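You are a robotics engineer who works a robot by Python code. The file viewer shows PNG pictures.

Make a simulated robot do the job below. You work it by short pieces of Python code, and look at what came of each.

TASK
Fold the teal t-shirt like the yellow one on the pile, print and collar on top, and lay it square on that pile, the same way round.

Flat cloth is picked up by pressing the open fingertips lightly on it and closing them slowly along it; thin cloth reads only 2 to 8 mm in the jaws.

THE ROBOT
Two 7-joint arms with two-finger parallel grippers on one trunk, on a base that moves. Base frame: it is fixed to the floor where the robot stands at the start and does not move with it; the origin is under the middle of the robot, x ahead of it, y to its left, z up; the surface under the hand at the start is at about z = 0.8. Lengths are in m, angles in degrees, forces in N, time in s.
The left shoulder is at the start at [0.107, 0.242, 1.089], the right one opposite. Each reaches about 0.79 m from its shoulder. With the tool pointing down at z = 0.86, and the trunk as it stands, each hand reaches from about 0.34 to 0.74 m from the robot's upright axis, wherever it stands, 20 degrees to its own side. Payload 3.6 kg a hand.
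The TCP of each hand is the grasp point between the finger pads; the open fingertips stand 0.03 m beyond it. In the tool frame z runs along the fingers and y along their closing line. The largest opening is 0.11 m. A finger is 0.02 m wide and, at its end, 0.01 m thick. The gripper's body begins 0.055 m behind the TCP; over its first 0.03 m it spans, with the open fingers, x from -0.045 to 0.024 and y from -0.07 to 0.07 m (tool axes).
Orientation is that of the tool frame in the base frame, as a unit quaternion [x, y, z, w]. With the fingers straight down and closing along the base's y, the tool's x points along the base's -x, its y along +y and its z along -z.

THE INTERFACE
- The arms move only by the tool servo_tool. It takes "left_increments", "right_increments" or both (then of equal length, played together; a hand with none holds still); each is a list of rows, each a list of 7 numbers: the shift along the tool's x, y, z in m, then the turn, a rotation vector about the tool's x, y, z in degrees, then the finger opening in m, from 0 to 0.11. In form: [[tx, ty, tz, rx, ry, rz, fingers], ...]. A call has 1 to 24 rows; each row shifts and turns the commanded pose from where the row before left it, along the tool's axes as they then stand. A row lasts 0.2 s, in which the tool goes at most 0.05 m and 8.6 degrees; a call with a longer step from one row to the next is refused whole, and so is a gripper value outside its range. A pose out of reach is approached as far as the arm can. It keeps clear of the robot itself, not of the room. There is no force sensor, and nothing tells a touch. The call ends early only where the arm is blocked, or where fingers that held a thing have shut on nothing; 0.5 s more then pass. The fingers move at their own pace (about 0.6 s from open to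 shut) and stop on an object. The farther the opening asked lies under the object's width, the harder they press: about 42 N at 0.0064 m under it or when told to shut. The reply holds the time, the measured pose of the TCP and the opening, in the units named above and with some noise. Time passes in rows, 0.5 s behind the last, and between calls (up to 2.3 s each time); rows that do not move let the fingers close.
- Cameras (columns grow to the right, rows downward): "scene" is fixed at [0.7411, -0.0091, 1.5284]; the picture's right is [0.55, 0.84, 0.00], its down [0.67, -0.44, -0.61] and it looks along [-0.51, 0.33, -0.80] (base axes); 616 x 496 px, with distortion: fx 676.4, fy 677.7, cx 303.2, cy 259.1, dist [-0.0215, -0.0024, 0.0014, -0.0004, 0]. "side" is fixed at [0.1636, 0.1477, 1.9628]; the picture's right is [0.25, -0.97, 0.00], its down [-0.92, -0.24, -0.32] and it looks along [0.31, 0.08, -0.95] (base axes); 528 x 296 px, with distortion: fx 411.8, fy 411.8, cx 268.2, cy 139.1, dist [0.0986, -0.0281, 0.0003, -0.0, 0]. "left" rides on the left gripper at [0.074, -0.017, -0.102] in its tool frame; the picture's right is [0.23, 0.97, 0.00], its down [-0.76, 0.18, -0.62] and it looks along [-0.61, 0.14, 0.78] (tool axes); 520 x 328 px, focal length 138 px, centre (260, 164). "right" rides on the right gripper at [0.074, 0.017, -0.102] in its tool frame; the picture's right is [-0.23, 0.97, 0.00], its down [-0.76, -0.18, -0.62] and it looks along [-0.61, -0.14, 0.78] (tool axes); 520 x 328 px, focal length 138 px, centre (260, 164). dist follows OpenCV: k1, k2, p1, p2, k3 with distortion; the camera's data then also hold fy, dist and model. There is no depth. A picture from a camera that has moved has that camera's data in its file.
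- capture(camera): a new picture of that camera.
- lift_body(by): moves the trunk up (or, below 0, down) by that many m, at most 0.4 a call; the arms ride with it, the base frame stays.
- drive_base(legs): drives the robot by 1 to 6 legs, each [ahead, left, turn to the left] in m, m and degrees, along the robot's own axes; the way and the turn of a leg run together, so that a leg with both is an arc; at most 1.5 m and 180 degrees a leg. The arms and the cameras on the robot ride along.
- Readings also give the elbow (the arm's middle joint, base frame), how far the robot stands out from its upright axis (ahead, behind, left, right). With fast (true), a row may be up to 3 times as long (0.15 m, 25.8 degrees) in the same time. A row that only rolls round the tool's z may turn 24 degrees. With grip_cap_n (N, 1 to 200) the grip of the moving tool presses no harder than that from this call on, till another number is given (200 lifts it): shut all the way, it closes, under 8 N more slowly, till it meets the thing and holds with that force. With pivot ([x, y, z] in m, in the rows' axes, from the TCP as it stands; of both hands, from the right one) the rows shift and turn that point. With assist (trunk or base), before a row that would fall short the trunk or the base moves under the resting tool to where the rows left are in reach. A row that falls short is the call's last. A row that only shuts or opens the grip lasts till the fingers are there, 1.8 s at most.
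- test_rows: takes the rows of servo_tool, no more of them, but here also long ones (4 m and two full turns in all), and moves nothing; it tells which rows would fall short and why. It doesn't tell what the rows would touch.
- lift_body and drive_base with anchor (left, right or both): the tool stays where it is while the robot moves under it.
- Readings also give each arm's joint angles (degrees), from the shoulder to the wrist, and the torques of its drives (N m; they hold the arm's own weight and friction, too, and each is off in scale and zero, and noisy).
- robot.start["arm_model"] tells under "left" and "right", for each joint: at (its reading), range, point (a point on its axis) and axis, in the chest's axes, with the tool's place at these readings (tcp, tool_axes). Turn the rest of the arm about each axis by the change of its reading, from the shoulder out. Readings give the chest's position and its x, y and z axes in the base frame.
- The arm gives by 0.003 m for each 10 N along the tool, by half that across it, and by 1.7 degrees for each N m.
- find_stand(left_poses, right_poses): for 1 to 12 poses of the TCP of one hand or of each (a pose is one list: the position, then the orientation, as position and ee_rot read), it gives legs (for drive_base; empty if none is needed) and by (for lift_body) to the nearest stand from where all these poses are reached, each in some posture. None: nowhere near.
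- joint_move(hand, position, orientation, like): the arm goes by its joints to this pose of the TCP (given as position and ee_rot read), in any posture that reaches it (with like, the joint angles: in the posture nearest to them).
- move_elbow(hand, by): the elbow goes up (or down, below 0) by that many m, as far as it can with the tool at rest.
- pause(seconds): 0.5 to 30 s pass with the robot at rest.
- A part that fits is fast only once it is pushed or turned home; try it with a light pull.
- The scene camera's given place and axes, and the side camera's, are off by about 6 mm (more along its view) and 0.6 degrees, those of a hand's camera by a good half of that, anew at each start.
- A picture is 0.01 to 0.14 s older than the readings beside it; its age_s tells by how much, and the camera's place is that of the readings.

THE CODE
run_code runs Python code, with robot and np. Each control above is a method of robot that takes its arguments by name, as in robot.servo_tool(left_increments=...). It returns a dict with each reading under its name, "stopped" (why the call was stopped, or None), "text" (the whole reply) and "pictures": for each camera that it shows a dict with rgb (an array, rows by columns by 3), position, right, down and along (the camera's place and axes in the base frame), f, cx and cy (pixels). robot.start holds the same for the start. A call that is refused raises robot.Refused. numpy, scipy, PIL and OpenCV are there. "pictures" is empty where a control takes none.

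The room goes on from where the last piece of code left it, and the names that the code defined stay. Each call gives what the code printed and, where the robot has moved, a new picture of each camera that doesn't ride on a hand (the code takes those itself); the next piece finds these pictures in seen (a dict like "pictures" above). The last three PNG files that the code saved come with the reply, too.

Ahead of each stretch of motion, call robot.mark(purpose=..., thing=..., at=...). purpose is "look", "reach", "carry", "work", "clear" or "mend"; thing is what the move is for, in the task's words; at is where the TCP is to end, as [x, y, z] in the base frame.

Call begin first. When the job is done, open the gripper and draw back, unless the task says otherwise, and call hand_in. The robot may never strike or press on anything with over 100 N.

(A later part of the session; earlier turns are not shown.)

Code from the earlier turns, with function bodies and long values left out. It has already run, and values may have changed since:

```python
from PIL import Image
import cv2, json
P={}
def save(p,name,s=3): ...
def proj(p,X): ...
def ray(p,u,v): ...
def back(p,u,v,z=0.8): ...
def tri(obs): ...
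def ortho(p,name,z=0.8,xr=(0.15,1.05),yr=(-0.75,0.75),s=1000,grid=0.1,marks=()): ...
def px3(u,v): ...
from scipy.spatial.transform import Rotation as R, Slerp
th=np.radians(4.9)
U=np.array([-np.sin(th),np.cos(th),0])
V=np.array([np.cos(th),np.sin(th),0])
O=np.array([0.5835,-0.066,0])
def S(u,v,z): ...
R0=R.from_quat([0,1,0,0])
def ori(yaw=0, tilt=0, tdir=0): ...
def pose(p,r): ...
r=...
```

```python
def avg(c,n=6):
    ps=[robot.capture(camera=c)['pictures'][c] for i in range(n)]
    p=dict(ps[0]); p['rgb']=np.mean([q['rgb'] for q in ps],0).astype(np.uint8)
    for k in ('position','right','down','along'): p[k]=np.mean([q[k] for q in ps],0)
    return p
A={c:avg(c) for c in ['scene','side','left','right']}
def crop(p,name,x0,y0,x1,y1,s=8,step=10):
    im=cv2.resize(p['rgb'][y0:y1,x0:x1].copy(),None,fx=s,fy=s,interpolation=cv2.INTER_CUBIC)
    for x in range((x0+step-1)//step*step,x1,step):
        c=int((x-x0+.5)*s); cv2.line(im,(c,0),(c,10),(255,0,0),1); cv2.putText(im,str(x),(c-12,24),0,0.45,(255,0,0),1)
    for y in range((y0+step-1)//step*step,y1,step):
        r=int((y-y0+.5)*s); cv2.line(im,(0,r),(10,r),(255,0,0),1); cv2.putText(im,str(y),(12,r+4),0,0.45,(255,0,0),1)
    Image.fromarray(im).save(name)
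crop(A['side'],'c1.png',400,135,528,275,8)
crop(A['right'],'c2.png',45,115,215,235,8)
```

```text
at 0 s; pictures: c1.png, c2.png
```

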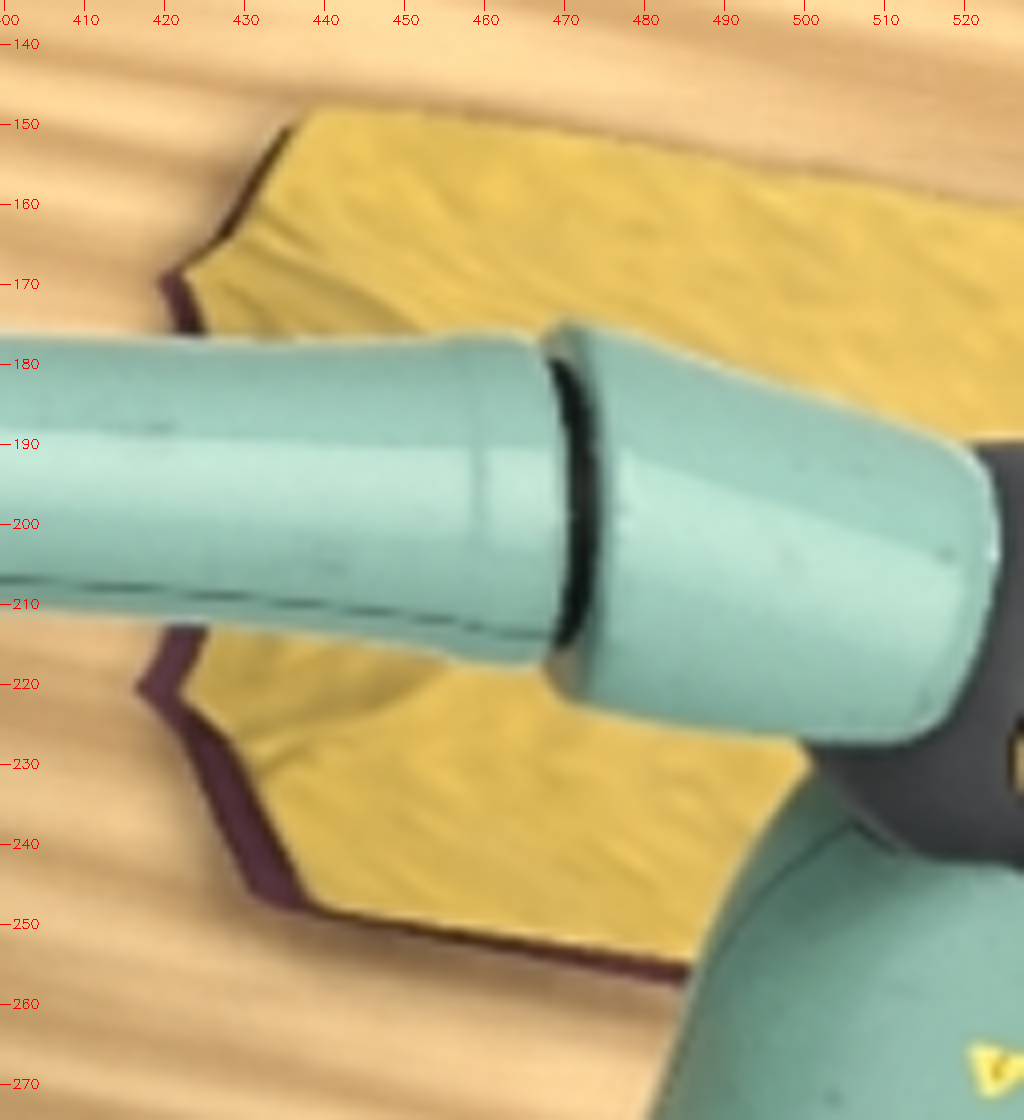

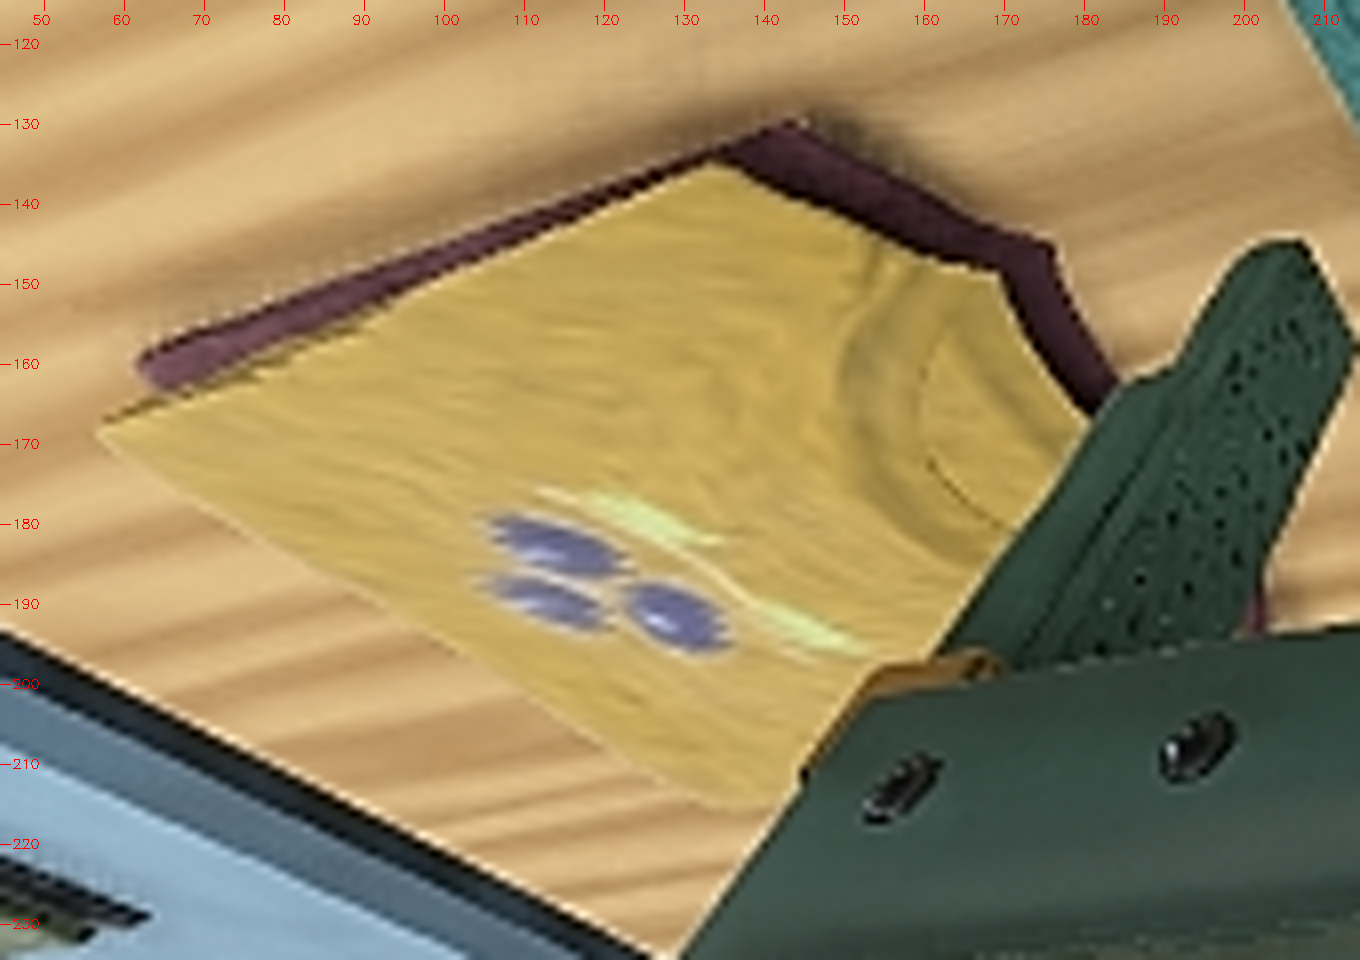

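```python
from scipy.optimize import least_squares
from scipy.ndimage import map_coordinates
def tealness(p):
    im=p['rgb'].astype(float); return im[...,2]-im[...,0]
def edge_pts(p,a,b,n=25,w=4,f0=0.08,f1=0.92):
    T=tealness(p); a=np.array(a,float);b=np.array(b,float); d=(b-a)/np.linalg.norm(b-a); nn=np.array([-d[1],d[0]])
    out=[]
    for t in np.linspace(f0,f1,n):
        c=a+(b-a)*t; s=np.arange(-w,w+.01,.1); pts=c+s[:,None]*nn
        v=map_coordinates(T,[pts[:,1],pts[:,0]],order=1,mode='nearest')
        lo,hi=v[:5].mean(),v[-5:].mean()
        if abs(hi-lo)<50: continue
        fr=np.clip((v-lo)/(hi-lo),0,1); s0=w-fr.mean()*2*w
        out.append(c+s0*nn)
    return np.array(out)
# model corners
C0=dict(hn=(0.336,-0.087),hf=(0.831,-0.045),an=(0.299,0.325),af=(0.796,0.37),sn=(0.312,0.56),sf=(0.735,0.595),
        tn=(0.158,0.433),ln=(0.253,0.305),tf=(0.918,0.497),lf=(0.845,0.355),nn=(0.428,0.615),nf=(0.615,0.627))
E={'side':[('hn','an',.03,.2),('hn','an',.35,.95),('hf','af',.05,.95),('hf','hn',.05,.55),('an','ln',.2,.8),('ln','tn',.1,.9),('tn','sn',.1,.85),('af','lf',.2,.8),('lf','tf',.1,.9),('tf','sf',.1,.9),('sf','nf',.1,.9)],
   'scene':[('hn','an',.03,.95),('hn','hf',.02,.13),('an','ln',.2,.8),('ln','tn',.1,.9),('tn','sn',.1,.9),('sn','nn',.1,.9)],
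   'right':[('hn','an',.03,.95),('hn','hf',.03,.5),('an','ln',.2,.6),('sf','nf',.1,.9),('tf','sf',.3,.9)],
   'left':[('hn','an',.15,.95),('hn','hf',.2,.85),('an','ln',.2,.8),('ln','tn',.1,.2),('tn','sn',.35,.9),('sn','nn',.1,.9)]}
obs=[]
for c,L in E.items():
    for a,b,f0,f1 in L:
        pa,pb=proj(A[c],np.array([[*C0[a],.803],[*C0[b],.803]]))
        pts=edge_pts(A[c],pa,pb,n=14,w=6,f0=f0,f1=f1)
        if len(pts): obs.append((c,a,b,pts))
        else: print('none',c,a,b)
names=list(C0); cams=list(E)
def adj(p,x):
    q=dict(p); r=R.from_rotvec(x[3:6]); q['position']=p['position']+x[:3]
    for k in('right','down','along'): q[k]=r.apply(p[k])
    return q
def res(x):
    z=x[0]; Cs={n:np.array([*x[1+2*i:3+2*i],z]) for i,n in enumerate(names)}; o=1+2*len(names)
    cs={c:adj(A[c],x[o+6*i:o+6*i+6]) for i,c in enumerate(cams)}; r=[]
    for c,a,b,pts in obs:
        for u,v in pts:
            X=back(cs[c],u,v,z); d=Cs[b]-Cs[a]; d/=np.linalg.norm(d); F=Cs[a]+d*((X-Cs[a])@d)
            sg=np.sign(np.cross(d,X-F)[2]); r.append(sg*np.linalg.norm(proj(cs[c],F)-[u,v])/0.8)
    for i,c in enumerate(cams):
        s=1 if c in('scene','side') else .6
        r+=list(x[o+6*i:o+6*i+3]/(0.005*s))+list(x[o+6*i+3:o+6*i+6]/np.radians(.4*s))
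    r+=list((x[1:o]-np.ravel([C0[n] for n in names]))/0.02)
    return np.array(r)
x0=np.r_[.803,np.ravel([C0[n] for n in names]),np.zeros(24)]
sol=least_squares(res,x0,loss='soft_l1',x_scale=0.003,max_nfev=25)
x=sol.x;o=1+2*len(names)
print('z',x[0],np.sqrt(np.linalg.inv(sol.jac.T@sol.jac)[0,0]),np.std(sol.fun))
C={n:np.array([*x[1+2*i:3+2*i],x[0]]) for i,n in enumerate(names)}
for n in names: print(n,C[n].round(4))
CAL={c:x[o+6*i:o+6*i+6] for i,c in enumerate(cams)}
for c in cams: print(c,CAL[c][:3].round(4),np.degrees(CAL[c][3:]).round(2))
Ac={c:adj(A[c],CAL[c]) for c in cams}
print('y collar',tri([(Ac['side'],422.3,221.5),(Ac['right'],169.3,148.2)]))
print('y shoulder',tri([(Ac['side'],438,248),(Ac['right'],133.5,134.8)]))
print('m collar',tri([(Ac['side'],416.5,220.3),(Ac['right'],176,145)]))
```

```text
none left ln tn
z 0.8014169826841901 0.0033723654865020418 0.29650733699355497
hn [ 0.3341 -0.0918  0.8014]
hf [ 0.8279 -0.0483  0.8014]
an [0.2982 0.323  0.8014]
af [0.7919 0.3692 0.8014]
sn [0.3133 0.5528 0.8014]
sf [0.7374 0.5893 0.8014]
tn [0.1521 0.4312 0.8014]
ln [0.2515 0.299  0.8014]
tf [0.9184 0.4966 0.8014]
lf [0.8423 0.3485 0.8014]
nn [0.4312 0.6079 0.8014]
nf [0.6141 0.6239 0.8014]
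side [-0.0003 -0.0013 -0.0012] [-0.07  0.07 -0.04]
scene [ 0.0007 -0.0013  0.0026] [-0.44  0.03  0.07]
right [-0.0004  0.0012 -0.0005] [-0.01 -0.01  0.21]
left [0.0005 0.0009 0.0001] [ 0.27 -0.24 -0.12]
y collar (array([ 0.40902929, -0.22247577,  0.81400433]), [array([-0. ,  0.1]), array([0.1, 0.1])])
y shoulder (array([ 0.34747211, -0.26235262,  0.8358779 ]), [array([-0. ,  0.1]), array([0.1, 0.1])])
m collar (array([ 0.41153577, -0.21245483,  0.79717389]), [array([0. , 0.2]), array([0.2, 0.2])])
at 0 s; pictures: none, as the robot has not moved
```

```python
O=(C['hn']+C['hf'])/2; O[2]=0
ax=((C['nn']+C['nf'])/2+(C['sn']+C['sf'])/2)/2-O; ax[2]=0; U=ax/np.linalg.norm(ax); V=np.array([U[1],-U[0],0])
TH=np.degrees(np.arctan2(V[1],V[0])); print('theta',TH,O)
def uv(p): d=np.array([p[0],p[1],0])-O; return np.array([d@U,d@V])
for n in names: print(n,uv(C[n]).round(3))
for z in (0.815,0.825,0.835):
    print(z)
    for nm,c,px in [('collar n','side',(422.3,221.5)),('collar f','side',(422.3,168.5)),('sh n','side',(438,248)),('sh f','side',(438,148)),('side n','side',(485,254)),('side f','side',(527,160)),('R collar n','right',(169.3,148.2)),('R sh n','right',(133.5,134.8)),('R fold n','right',(56.5,168.5)),('R fold f','right',(134,215.5))]:
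        X=back(Ac[c],*px,z); print('  ',nm,X.round(3),uv(X).round(3))
for px in [(300/3,178/3),(100/3,278/3)]: print('table edge',uv(back(Ac['right'],*px,.8)))
for px in [(450,95),(230,215),(20,338)]: print('table edge',uv(back(Ac['scene'],*px,.8)))
print('robot',uv([0,0]))
AM=robot.start['arm_model']
CH0=(np.array(robot.start['chest position']),np.array(robot.start['chest axes']).T)
def fk(h,q,ch=CH0,full=False):
    m=AM[h]; Rm=np.eye(3); t=np.zeros(3); pts=[];axs=[]
    for i in range(7):
        a=Rm@np.array(m['axis'][i]); p=Rm@np.array(m['point'][i])+t
        pts.append(ch[0]+ch[1]@p); axs.append(ch[1]@a)
        Ri=R.from_rotvec(a/np.linalg.norm(a)*np.radians(q[i]-m['at'][i])).as_matrix()
        Rm=Ri@Rm; t=Ri@(t-p)+p
    tcp=ch[0]+ch[1]@(Rm@np.array(m['tcp'])+t); Rt=ch[1]@Rm@np.array(m['tool_axes']).T
    return (tcp,Rt,np.array(pts),np.array(axs)) if full else (tcp,Rt)
print(fk('left',AM['left']['at'],full=True))
```

```text
theta 4.909218554372816 [ 0.58099503 -0.07007114  0.        ]
hn [-0.001 -0.248]
hf [0.001 0.248]
an [ 0.416 -0.248]
af [0.42  0.248]
sn [ 0.643 -0.213]
sf [0.644 0.212]
tn [ 0.536 -0.384]
ln [ 0.396 -0.297]
tf [0.536 0.385]
lf [0.395 0.296]
nn [ 0.688 -0.091]
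nf [0.689 0.092]
0.815
   collar n [ 0.409 -0.222  0.815] [-0.137 -0.184]
   collar f [ 0.557 -0.203  0.815] [-0.13  -0.036]
   sh n [ 0.351 -0.27   0.815] [-0.179 -0.246]
   sh f [ 0.628 -0.237  0.815] [-0.17   0.033]
   side n [ 0.368 -0.387  0.815] [-0.297 -0.239]
   side f [ 0.655 -0.474  0.815] [-0.409  0.039]
   R collar n [ 0.408 -0.222  0.815] [-0.136 -0.185]
   R sh n [ 0.353 -0.285  0.815] [-0.195 -0.246]
   R fold n [ 0.394 -0.6    0.815] [-0.512 -0.232]
   R fold f [ 0.666 -0.573  0.815] [-0.508  0.042]
0.825
   collar n [ 0.407 -0.219  0.825] [-0.133 -0.186]
   collar f [ 0.553 -0.2    0.825] [-0.127 -0.039]
   sh n [ 0.349 -0.266  0.825] [-0.176 -0.247]
   sh f [ 0.624 -0.233  0.825] [-0.166  0.029]
   side n [ 0.367 -0.382  0.825] [-0.293 -0.24 ]
   side f [ 0.65  -0.469  0.825] [-0.403  0.035]
   R collar n [ 0.404 -0.213  0.825] [-0.127 -0.189]
   R sh n [ 0.35  -0.274  0.825] [-0.184 -0.248]
   R fold n [ 0.39  -0.579  0.825] [-0.491 -0.234]
   R fold f [ 0.654 -0.553  0.825] [-0.487  0.031]
0.835
   collar n [ 0.405 -0.216  0.835] [-0.13  -0.188]
   collar f [ 0.55  -0.196  0.835] [-0.123 -0.042]
   sh n [ 0.348 -0.263  0.835] [-0.172 -0.249]
   sh f [ 0.62  -0.23   0.835] [-0.163  0.025]
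   side n [ 0.365 -0.378  0.835] [-0.288 -0.242]
   side f [ 0.646 -0.463  0.835] [-0.397  0.031]
   R collar n [ 0.4   -0.204  0.835] [-0.118 -0.192]
   R sh n [ 0.347 -0.263  0.835] [-0.173 -0.249]
   R fold n [ 0.386 -0.559  0.835] [-0.47  -0.236]
   R fold f [ 0.641 -0.533  0.835] [-0.467  0.021]
table edge [-0.13712144 -0.38685572]
table edge [-0.33417126 -0.38969824]
table edge [ 0.78289929 -0.38871064]
table edge [ 0.3484962  -0.39842152]
table edge [ 0.0276682  -0.39484099]
robot [ 0.11953403 -0.57286718]
(array([0.34865973, 0.44038133, 1.06567615]), array([[-1.00006153,  0.0032777 , -0.00834359],
       [ 0.00325007,  1.00000045,  0.00258206],
       [ 0.00834295,  0.0025854 , -1.00006209]]), array([[0.1069648 , 0.1734981 , 1.08913152],
       [0.1069648 , 0.2415981 , 1.0891179 ],
       [0.08650507, 0.31781007, 1.13940705],
       [0.06695673, 0.49943793, 1.26265655],
       [0.16316176, 0.49573526, 1.271687  ],
       [0.3502196 , 0.43992275, 1.25573454],
       [0.34979035, 0.44001075, 1.20067677]]), array([[ 4.82500000e-05, -1.00000005e+00, -1.83500000e-05],
       [ 9.26106300e-01, -6.23000000e-05,  3.77321920e-01],
       [ 2.18794200e-01, -8.14727850e-01, -5.37072780e-01],
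       [ 9.88843200e-02,  5.66016570e-01, -8.18415900e-01],
       [-9.55127330e-01,  2.84963920e-01,  8.16523100e-02],
       [-6.50204180e-01, -5.68358580e-01,  5.04172240e-01],
       [ 8.34359000e-03, -2.58206000e-03,  1.00006209e+00]]))
at 0 s; pictures: none, as the robot has not moved
```

```python
for yaw in (90,-90):
  for xx in (0.68,0.70,0.72,0.74,0.76,0.78,0.8,0.84):
    r=robot.find_stand(left_poses=[pose((xx,0.242,.83),ori(yaw))])
    print(yaw,xx,r['legs'],r['by'])
def wrist_ok(h,q): pass
def ik(h,p,Rt,q0,ch=CH0,elb_up=0.0):
    rg=np.array(AM[h]['range'],float); q0=np.clip(np.array(q0,float),rg[:,0]+1e-3,rg[:,1]-1e-3)
    def f(q):
        t,Rm=fk(h,q,ch); return np.r_[(t-p)*1000,R.from_matrix(Rm@Rt.as_matrix().T).as_rotvec()*200,(q-q0)*0.01]
    s=least_squares(f,q0,bounds=(rg[:,0],rg[:,1]),max_nfev=40)
    return s.x,np.linalg.norm(s.fun[:3]),np.degrees(np.linalg.norm(s.fun[3:6])/200)
```

```text
90 0.68 [[0.0, 0.0, -30.0]] 0.0
90 0.7 [[0.075, 0.0, 0.0], [0.0, 0.0, -30.0]] 0.1
90 0.72 [[0.075, 0.075, 0.0], [0.0, 0.0, -30.0]] 0.1
90 0.74 [[0.075, 0.075, 0.0], [0.0, 0.0, -60.0]] 0.1
90 0.76 [[0.075, 0.075, 0.0], [0.0, 0.0, -60.0]] 0.1
90 0.78 [[0.075, 0.075, 0.0], [0.0, 0.0, -60.0]] 0.1
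90 0.8 [[0.075, 0.075, 0.0], [0.0, 0.0, -60.0]] 0.1
90 0.84 [[0.075, 0.075, 0.0], [0.0, 0.0, -60.0]] 0.1
-90 0.68 [[0.0, 0.0, -30.0]] 0.0
-90 0.7 [[0.075, 0.0, 0.0], [0.0, 0.0, -30.0]] 0.1
-90 0.72 [[0.075, 0.075, 0.0], [0.0, 0.0, -30.0]] 0.1
-90 0.74 [[0.075, 0.075, 0.0], [0.0, 0.0, -60.0]] 0.1
-90 0.76 [[0.075, 0.075, 0.0], [0.0, 0.0, -60.0]] 0.1
-90 0.78 [[0.075, 0.075, 0.0], [0.0, 0.0, -60.0]] 0.1
-90 0.8 [[0.075, 0.075, 0.0], [0.0, 0.0, -60.0]] 0.1
-90 0.84 [[0.075, 0.075, 0.0], [0.0, 0.0, -60.0]] 0.1
at 0 s; pictures: scene, side
```

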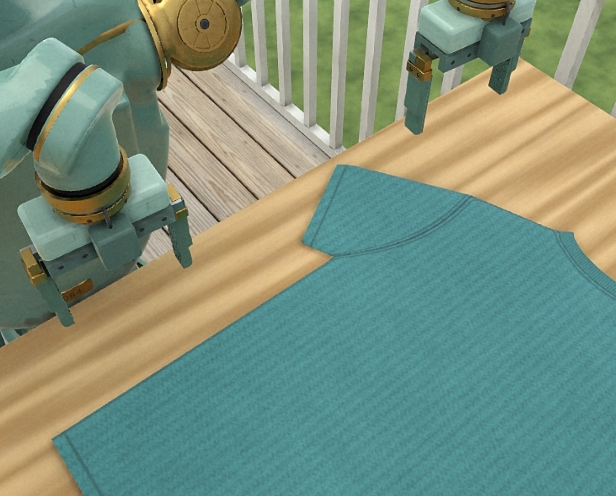

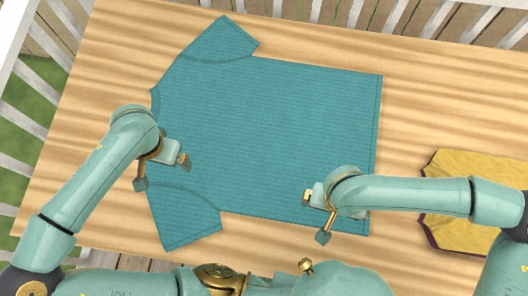

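```python
ST=dict(robot.start)
def cur(h): return np.array(ST[h+'_position'],float),R.from_quat(ST[h+'_ee_rot'])
def rows_from(start,poses):
    p,r=start; out=[]
    for q,s,g in poses:
        out.append([*map(float,r.inv().apply(np.array(q)-p)),*map(float,np.degrees((r.inv()*s).as_rotvec())),float(g)])
        p,r=np.array(q),s
    return out
def test(h,poses,start=None):
    r=robot.test_rows(**{h+'_increments':rows_from(start or cur(h),poses)}); return r['text']
for yaw in (95,-85):
    print('LEFT',yaw)
    ps=[(S(.52,-.335,.93),ori(yaw/2),.06),(S(.52,-.335,.83),ori(yaw),.06),(S(.52,-.1375,.95),ori(yaw),0),(S(.52,.04,.84),ori(yaw),0),(S(.52,.04,.84),ori(yaw,15,185),0),(S(.52,.04,.84),ori(yaw,30,185),0)]
    print(test('left',ps))
    print('RIGHT',yaw)
    ps=[(S(.03,-.21,.93),ori(yaw/2),.06),(S(.03,-.21,.83),ori(yaw),.06),(S(.03,-.1375,.9),ori(yaw),0),(S(.03,-.07,.84),ori(yaw),0),(S(.03,-.07,.84),ori(yaw,15,185),0),(S(.03,-.07,.84),ori(yaw,30,185),0)]
    print(test('right',ps))
ps=[((x,.242,.83),ori(-85),.06) for x in (.5,.66,.67,.68,.69,.70,.71,.72)]
print(test('left',ps))
```

```text
LEFT 95
left hand would fall short: row 1, 2, 3 (row 1: joint 4 at its end (1 is at the shoulder); short by 0.061 m and 14.0 degrees; the last pose is in reach with the trunk moved by -0.15 m; with assist the robot looks for a place from which the rows are in reach)
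RIGHT 95
every row is in reach
LEFT -85
left hand would fall short: row 1, 2, 3 (row 1: joint 4 at its end (1 is at the shoulder); short by 0.061 m and 12.0 degrees; the last pose is in reach with the trunk moved by -0.15 m; with assist the robot looks for a place from which the rows are in reach)
RIGHT -85
right hand would fall short: row 2 (row 2: joint 3, 7 at its end (1 is at the shoulder); short by 0.004 m and 1.0 degrees; another posture of the arm reaches the last pose; with assist the robot looks for a place from which the rows are in reach)
left hand would fall short: row 2, 3, 4, 5, 6, 7, 8 (row 2: joint 1, 2 at its end (1 is at the shoulder); short by 0.051 m and 0.0 degrees; the last pose is in reach with the trunk moved by -0.15 m; with assist the robot looks for a place from which the rows are in reach)
at 0 s; pictures: scene, side
```

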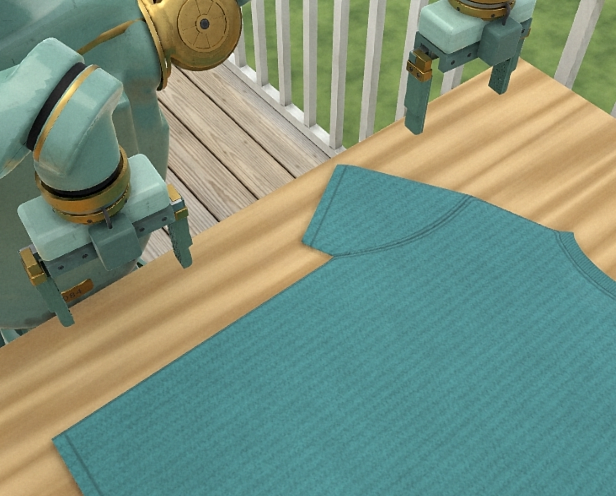

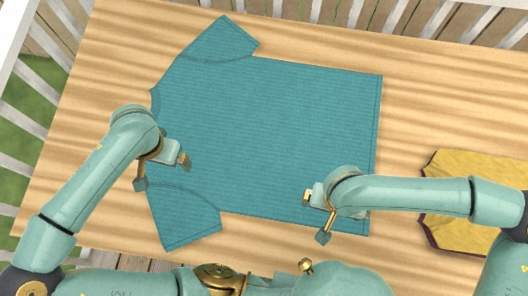

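```python
for bx,by_ in [(-0.2,0),(-0.3,0.1),(-0.4,0.1),(-0.5,0.1),(-0.6,0.1),(-0.8,0.1),(-0.25,0.4),(-0.25,0.6),(-0.2,-0.4),(-0.2,-0.6)]:
    L=[pose((bx+x,by_+y,.86),ori(0)) for x,y in((.38,.25),(.62,.25),(.4,0.05),(.25,.55))]
    Rr=[pose((bx+x,by_-y,.86),ori(0)) for x,y in((.38,.25),(.62,.25),(.4,0.05),(.25,.55))]
    r=robot.find_stand(left_poses=L,right_poses=Rr); print(bx,by_,r['legs'],r['by'])
# fast kinematics
def rod(a,t):
    K=np.array([[0,-a[2],a[1]],[a[2],0,-a[0]],[-a[1],a[0],0]]); return np.eye(3)+np.sin(t)*K+(1-np.cos(t))*K@K
M={h:dict(ax=np.array(AM[h]['axis'])/np.linalg.norm(AM[h]['axis'],axis=1)[:,None],pt=np.array(AM[h]['point']),at=np.array(AM[h]['at']),tcp=np.array(AM[h]['tcp']),ta=R.from_matrix(np.array(AM[h]['tool_axes']).T).as_matrix(),rg=np.array(AM[h]['range'],float)) for h in('left','right')}
CH0=(CH0[0],R.from_matrix(CH0[1]).as_matrix())
def fk(h,q,ch=CH0):
    m=M[h];Rm=ch[1].copy();t=ch[0].copy();pts=np.zeros((7,3));axs=np.zeros((7,3))
    for i in range(7):
        a=Rm@m['ax'][i];p=Rm@m['pt'][i]+t;pts[i]=p;axs[i]=a
        Ri=rod(a,np.radians(q[i]-m['at'][i]));Rm=Ri@Rm;t=Ri@(t-p)+p
    return Rm@m['tcp']+t,Rm@m['ta'],pts,axs
def ik(h,p,Rt,q0,ch=CH0,it=40,ns=0.15):
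    rg=M[h]['rg'];q=np.array(q0,float);Rt=Rt.as_matrix();mid=rg.mean(1);hw=(rg[:,1]-rg[:,0])/2
    for k in range(it):
        t,Rm,pts,axs=fk(h,q,ch)
        e=np.r_[p-t,0.25*R.from_matrix(Rt@Rm.T).as_rotvec()]
        J=np.vstack([np.cross(axs,t-pts).T,0.25*axs.T])
        Ji=J.T@np.linalg.inv(J@J.T+1e-4*np.eye(6))
        dq=Ji@e
        if k<it-8:
            s=(q-mid)/hw; g=-s**7*ns*3; g[3]=0
            dq+=(np.eye(7)-np.linalg.pinv(J)@J)@g
        n=np.abs(dq).max()
        if n>.3:dq*=.3/n
        q=np.clip(q+np.degrees(dq),rg[:,0],rg[:,1])
    t,Rm,pts,axs=fk(h,q,ch)
    return q,np.linalg.norm(p-t),np.degrees(R.from_matrix(Rt@Rm.T).magnitude()),pts[3]
def margin(h,q): rg=M[h]['rg']; return np.minimum(q-rg[:,0],rg[:,1]-q)
def allik(h,p,Rt,n=40,ch=CH0):
    rg=M[h]['rg'];out=[];rs=np.random.RandomState(0)
    for i in range(n):
        q,e,a,el=ik(h,np.array(p),Rt,rs.uniform(rg[:,0],rg[:,1]),ch,it=60)
        if e<.002 and a<1 and not any(np.abs(q-o[0]).max()<25 for o in out): out.append((q,el))
    return out
for q4 in (2,20,120,130,144):
    q=M['left']['at'].copy();q[3]=q4;t,Rm,pts,axs=fk('left',q);print(q4,np.linalg.norm(pts[5]-pts[1]))
for h,s in(('left',1),('right',-1)):
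  for x in (.4,.66):
    print(h,x)
    for q,el in allik(h,(x,s*.27,.83),ori(0)): print('  ',q.round(),el.round(2),margin(h,q).min().round())
```

```text
-0.2 0 [] 0.2
-0.3 0.1 [[-0.15, 0.075, 0.0]] 0.2
-0.4 0.1 [[-0.225, 0.0, 0.0]] 0.2
-0.5 0.1 [[-0.3, 0.0, 0.0]] 0.2
-0.6 0.1 [[-0.45, 0.075, 0.0]] 0.2
-0.8 0.1 [[-0.6, 0.0, 0.0]] 0.2
-0.25 0.4 [[-0.15, 0.3, 0.0]] 0.1
-0.25 0.6 [[-0.15, 0.525, 0.0]] 0.1
-0.2 -0.4 [[-0.075, -0.3, 0.0]] 0.1
-0.2 -0.6 [[-0.075, -0.525, 0.0]] 0.1
2 0.6009665542895144
20 0.601062338201663
120 0.35112222654827613
130 0.30719323609903265
144 0.2419435917715138
left 0.4
   [ 108.   66. -109.  131. -127.   92. -141.] [0.26 0.51 1.09] 13.0
   [-40. 128.  31. 131. 105. -63.  86.] [0.29 0.48 1.19] 13.0
   [  78.   66.  -76.  131.  111. -109.   99.] [0.25 0.52 1.03] 13.0
   [ -39.  130.   30.  131. -108.   62. -128.] [0.29 0.47 1.19] 13.0
left 0.66
   [  90.   29.  -75.   56. -140.  109.  170.] [0.39 0.37 1.03] 2.0
   [ 75. -12.  33.  56.  93. 136. 109.] [0.39 0.19 0.96] 11.0
   [  85.  -21.   62.   56.  -24. -118.   11.] [0.4  0.15 1.  ] 2.0
   [  77.  -15.   40.   56.    5. -132.   26.] [0.39 0.18 0.97] 8.0
   [  87.   28.  -68.   56.  107. -113.   62.] [0.39 0.36 1.02] 51.0
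   [104. -23. 106.  56.  53.  92. 121.] [0.41 0.15 1.08] 0.0
   [  76.   21.  -39.   56.   92. -131.   65.] [0.38 0.33 0.97] 33.0
right 0.4
   [ 108.   66. -109.  131. -127.   92. -141.] [ 0.26 -0.51  1.09] 13.0
   [-40. 128.  31. 131. 105. -63.  86.] [ 0.29 -0.48  1.19] 13.0
   [  78.   66.  -76.  131.  111. -109.   99.] [ 0.25 -0.52  1.03] 13.0
   [ -39.  130.   30.  131. -108.   62. -128.] [ 0.29 -0.47  1.19] 13.0
right 0.66
   [  90.   29.  -75.   56. -140.  109.  170.] [ 0.39 -0.37  1.03] 2.0
   [ 75. -12.  33.  56.  93. 136. 109.] [ 0.39 -0.19  0.96] 11.0
   [  85.  -21.   62.   56.  -24. -118.   11.] [ 0.4  -0.15  1.  ] 2.0
   [  77.  -15.   40.   56.    5. -132.   26.] [ 0.39 -0.18  0.97] 8.0
   [  87.   28.  -68.   56.  107. -113.   62.] [ 0.39 -0.36  1.02] 51.0
   [104. -23. 106.  56.  53.  92. 121.] [ 0.41 -0.15  1.08] 0.0
   [  76.   20.  -39.   56.   92. -131.   65.] [ 0.38 -0.33  0.97] 33.0
at 0 s; pictures: scene, side
```

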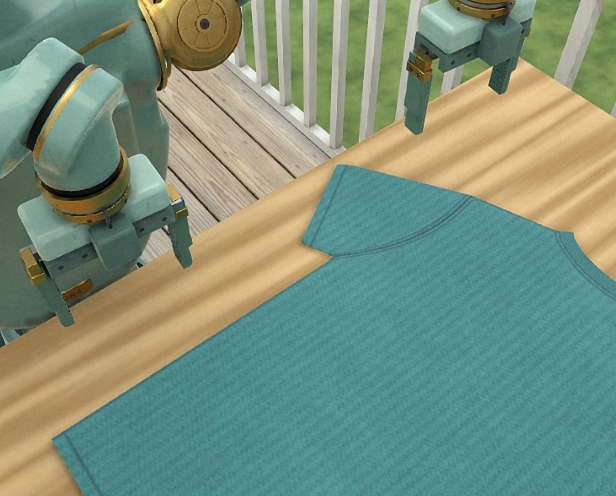

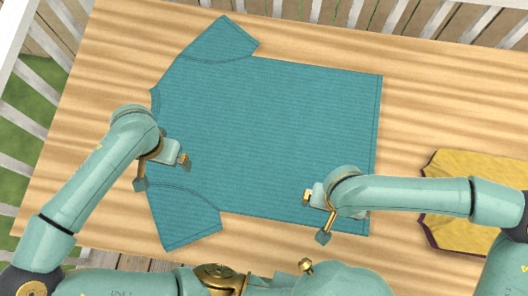

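```python
def chest_at(u,v,hd=None,ch=CH0):
    hd=TH if hd is None else hd
    Rz=R.from_euler('z',hd,degrees=True).as_matrix(); return (S(u,v,0)+Rz@ch[0],Rz@ch[1])
def sim(h,poses,q0,ch,pr=True):
    q=np.array(q0,float);out=[]
    for p,r,*_ in poses:
        q,e,a,el=ik(h,np.array(p),r,q,ch,it=25,ns=0.1); out.append(q)
        if pr: print('  ',h[0],uv(p).round(2),round(p[2],2),q.round(),'err %.3f %.1f'%(e,a),'m',margin(h,q).min().round(),'elb',uv(el).round(2),el[2].round(2))
    return out
ch=chest_at(.05,-.78)
L=[(S(.52,-.326,.92),ori(TH-90)),(S(.52,-.326,.83),ori(TH-90)),(S(.52,-.42,.85),ori(TH-90)),(S(.52,-.52,.85),ori(TH-90)),(S(.52,-.47,.94),ori(TH-90)),(S(.52,-.36,.98),ori(TH-90)),(S(.52,-.25,.94),ori(TH-90,5,TH+180)),(S(.52,-.2,.84),ori(TH-90,15,TH+180)),(S(.52,-.16,.85),ori(TH-90,5,TH+180))]
qL=sim('left',L,[90,60,-80,110,120,-100,10],ch)
Rr=[(S(.04,-.235,.92),ori(TH,15,TH)),(S(.04,-.235,.83),ori(TH,30,TH)),(S(.06,-.35,.85),ori(TH,25,TH)),(S(.06,-.455,.85),ori(TH,15,TH)),(S(.06,-.43,.89),ori(TH,0,TH)),(S(.06,-.36,.92),ori(TH,-20,TH)),(S(.06,-.29,.88),ori(TH,-40,TH)),(S(.06,-.26,.84),ori(TH,-45,TH)),(S(.06,-.22,.86),ori(TH,-30,TH))]
qR=sim('right',Rr,M['right']['at'],ch)
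```

```text
l [ 0.52 -0.33] 0.92 [  95.   82.  -77.  104.  129. -117.  -30.] err 0.000 0.0 m 35.0 elb [ 0.6 -0.6] 1.09
   l [ 0.52 -0.33] 0.83 [ 83.  81. -80. 103. 114. -97. -39.] err 0.000 0.0 m 41.0 elb [ 0.6 -0.6] 1.07
   l [ 0.52 -0.42] 0.85 [ 80.  99. -78. 122. 114. -93. -39.] err 0.000 0.0 m 22.0 elb [ 0.6  -0.69] 1.1
   l [ 0.52 -0.52] 0.85 [ 76. 119. -83. 136. 109. -80. -48.] err 0.000 0.0 m 8.0 elb [ 0.58 -0.78] 1.15
   l [ 0.52 -0.47] 0.94 [ 68. 114. -55. 130. 132. -98. -41.] err 0.000 0.0 m 14.0 elb [ 0.59 -0.75] 1.17
   l [ 0.52 -0.36] 0.98 [  74.   86.  -43.  109.  144. -136.  -16.] err 0.000 0.0 m 20.0 elb [ 0.6  -0.62] 1.09
   l [ 0.52 -0.25] 0.94 [ 100.   65.  -77.   80.  136. -131.  -28.] err 0.000 0.0 m 28.0 elb [ 0.56 -0.52] 1.09
   l [ 0.52 -0.2 ] 0.84 [  92.   46.  -79.   47.  127. -126.  -45.] err 0.000 0.0 m 37.0 elb [ 0.49 -0.44] 1.05
   l [ 0.52 -0.16] 0.85 [  92.   43.  -73.   44.  116. -117.  -52.] err 0.000 0.0 m 42.0 elb [ 0.49 -0.43] 1.05
   r [ 0.04 -0.24] 0.92 [113.  13. -98.  94. 113. -97. 111.] err 0.000 0.0 m 36.0 elb [-0.24 -0.37] 1.13
   r [ 0.04 -0.24] 0.83 [ 97.  15. -99. 102.  80. -98. 123.] err 0.000 0.0 m 38.0 elb [-0.24 -0.37] 1.04
   r [ 0.06 -0.35] 0.85 [ 104.    9. -103.  119.   94. -107.  147.] err 0.000 0.0 m 25.0 elb [-0.21 -0.36] 1.08
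   r [ 0.06 -0.45] 0.85 [ 116.    1. -109.  130.  102.  -93.  159.] err 0.000 0.0 m 13.0 elb [-0.17 -0.37] 1.14
   r [ 0.06 -0.43] 0.89 [ 119.    9. -104.  120.  122.  -86.  134.] err 0.000 0.0 m 24.0 elb [-0.21 -0.37] 1.16
   r [ 0.06 -0.36] 0.92 [ 109.   11.  -94.   93.  149. -109.  116.] err 0.000 0.0 m 15.0 elb [-0.22 -0.36] 1.11
   r [ 0.06 -0.29] 0.88 [  95.   -2.  -86.   50.  164. -145.  116.] err 0.021 6.9 m 0.0 elb [-0.15 -0.37] 1.04
   r [ 0.06 -0.26] 0.84 [  92.  -23.  -61.    2.  164. -164.  120.] err 0.036 15.8 m 0.0 elb [-0.05 -0.4 ] 1.05
   r [ 0.06 -0.22] 0.86 [  94.  -20.  -58.   11.  130. -148.   93.] err 0.002 0.4 m 3.0 elb [-0.06 -0.39] 1.06
at 0 s; pictures: none, as the robot has not moved
```

```python
def upd(r,pr=True):
    global ST
    for k,v in r.items():
        if k not in('pictures','text'): ST[k]=v
    if pr:
        print('stopped',r['stopped'],'t',r.get('time_s'))
        for h in('left','right'):
            if h+'_position' in r:
                p=np.array(r[h+'_position']); print(' ',h,'uv',uv(p).round(4),'z',round(p[2],4),'g',r[h+'_gripper_width'],'q',np.round(r[h+'_joint angles']),'tq',r[h+'_joint torques'])
        b=r.get('robot x, y, heading'); print('  base',uv(b).round(3),b[2],'chest',r.get('chest position'))
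    return r
def chest(): return (np.array(ST['chest position']),R.from_matrix(np.array(ST['chest axes']).T).as_matrix())
def leg_to(u,v,hd=None):
    hd=TH if hd is None else hd
    x,y,h=ST['robot x, y, heading']; d=S(u,v,0)[:2]-[x,y]; t=np.radians(hd-h); a=np.radians(h)+t/2
    k=1 if abs(t)<1e-4 else (t/2)/np.sin(t/2)
    return [float(k*(d[0]*np.cos(a)+d[1]*np.sin(a))),float(k*(-d[0]*np.sin(a)+d[1]*np.cos(a))),float(hd-h)]
robot.mark(purpose='reach',thing='teal t-shirt, near sleeve and hem corner',at=list(map(float,S(.52,-.326,.83))))
lg=leg_to(.05,-.78);print(lg)
r=upd(robot.drive_base(legs=[lg])); print(r['text'])
```

```text
[-0.20373621143690504, -0.07795300432938748, 5.009218554372816]
stopped None t 2.0
  left uv [ 0.4916 -0.4334] z 1.0658 g 0.1101 q [  36.  126.  -13.  119.  157. -104.   49.] tq [3.81, 9.74, 4.96, -3.28, -0.04, 0.06, 0.03]
  right uv [ 0.0963 -0.4358] z 1.0338 g 0.1101 q [138.   5. -94. 109. 151. -94. 128.] tq [9.75, 3.24, 5.93, -3.28, -0.09, 0.09, 0.05]
  base [ 0.051 -0.775] 5.1 chest [-0.1125, -0.08, 1.094]
time_s: 2.0
left_position: [0.1071, 0.3826, 1.0658]
left_ee_rot: [-0.045, 0.999, 0.001, -0.004]
left_gripper_width: 0.1101
left_joint angles: [36.3, 125.5, -12.6, 119.0, 157.3, -103.7, 48.9]
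left_joint torques: [3.81, 9.74, 4.96, -3.28, -0.04, 0.06, 0.03]
left_elbow: [-0.1789, 0.415, 1.2629]
right_position: [0.1386, -0.0114, 1.0338]
right_ee_rot: [-0.045, 0.999, 0.0, -0.001]
right_gripper_width: 0.1101
right_joint angles: [138.4, 5.1, -94.2, 109.1, 150.9, -94.3, 127.9]
right_joint torques: [9.75, 3.24, 5.93, -3.28, -0.09, 0.09, 0.05]
right_elbow: [0.1882, -0.2941, 1.264]
trunk travel left (down, up): [-0.207, 0.556]
robot x, y, heading: [-0.1954, -0.086, 5.1]
stands out: [0.44, 0.32, 0.57, 0.31]
chest position: [-0.1125, -0.08, 1.094]
chest axes: [[0.966, 0.089, -0.2429], [-0.0918, 0.9958, 0.0], [0.2419, 0.0223, 0.9701]]
at 2 s; pictures: scene, side
```

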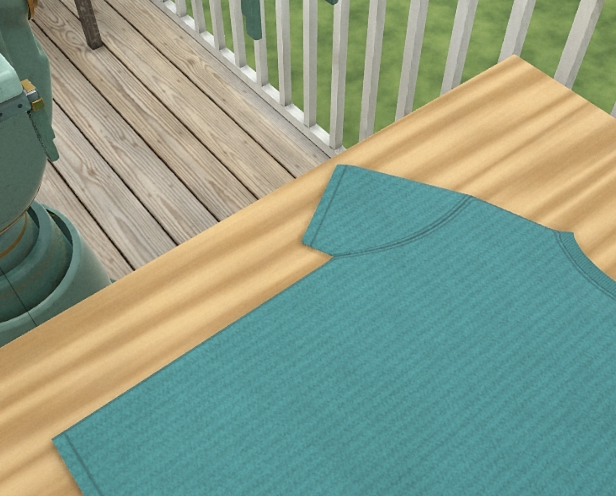

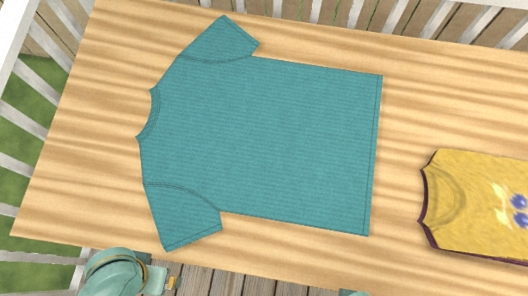

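```python
def cal(p,c):
    return adj(p,CAL[c]) if c in('scene','side') else p
B={c:cal(avg(c),c) for c in ['scene','side','left','right']}
print('leg on floor',uv(back(B['scene'],95,46,0)))
def orth(p,name,z=0.8,ur=(-0.62,0.85),vr=(-0.65,0.45),s=1000,grid=0.1,marks=(),polys=()):
    us=ur[1]-np.arange(0,ur[1]-ur[0],1/s); vs=vr[1]-np.arange(0,vr[1]-vr[0],1/s)
    Ug,Vg=np.meshgrid(us,vs); X=O+Ug[...,None]*U+Vg[...,None]*V+[0,0,z]
    q=proj(p,X).astype(np.float32)
    im=cv2.remap(np.asarray(p['rgb'],np.uint8),q[...,0],q[...,1],cv2.INTER_CUBIC); raw=im.copy()
    cc=lambda u:int(round((ur[1]-u)*s)); rr=lambda v:int(round((vr[1]-v)*s))
    if grid:
        ov=im.copy(); gv=np.arange(np.ceil(vr[0]/grid)*grid,vr[1],grid); gu=np.arange(np.ceil(ur[0]/grid)*grid,ur[1],grid)
        for v in gv: cv2.line(ov,(0,rr(v)),(im.shape[1],rr(v)),(255,255,255),1)
        for u in gu: cv2.line(ov,(cc(u),0),(cc(u),im.shape[0]),(255,255,255),1)
        im=cv2.addWeighted(im,0.7,ov,0.3,0)
        for v in gv: cv2.putText(im,'%.2f'%v,(2,rr(v)-2),0,0.45,(255,0,0),1)
        for u in gu: cv2.putText(im,'%.2f'%u,(cc(u)+2,12),0,0.45,(255,0,0),1)
    for m in marks: cv2.circle(im,(cc(m[0]),rr(m[1])),3,(255,0,255),-1)
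    for pl in polys: cv2.polylines(im,[np.array([(cc(a),rr(b)) for a,b in pl],np.int32)],True,(255,0,255),1)
    if name: Image.fromarray(im).save(name)
    return raw
orth(B['side'],'a.png',z=.828,ur=(-.55,-.05),vr=(-.33,.12),s=2400,grid=.05); save(B['right'],'right.png'); save(B['left'],'left.png')
```

```text
leg on floor [ 0.75420282 -2.02345492]
at 2 s; pictures: a.png, right.png, left.png
```

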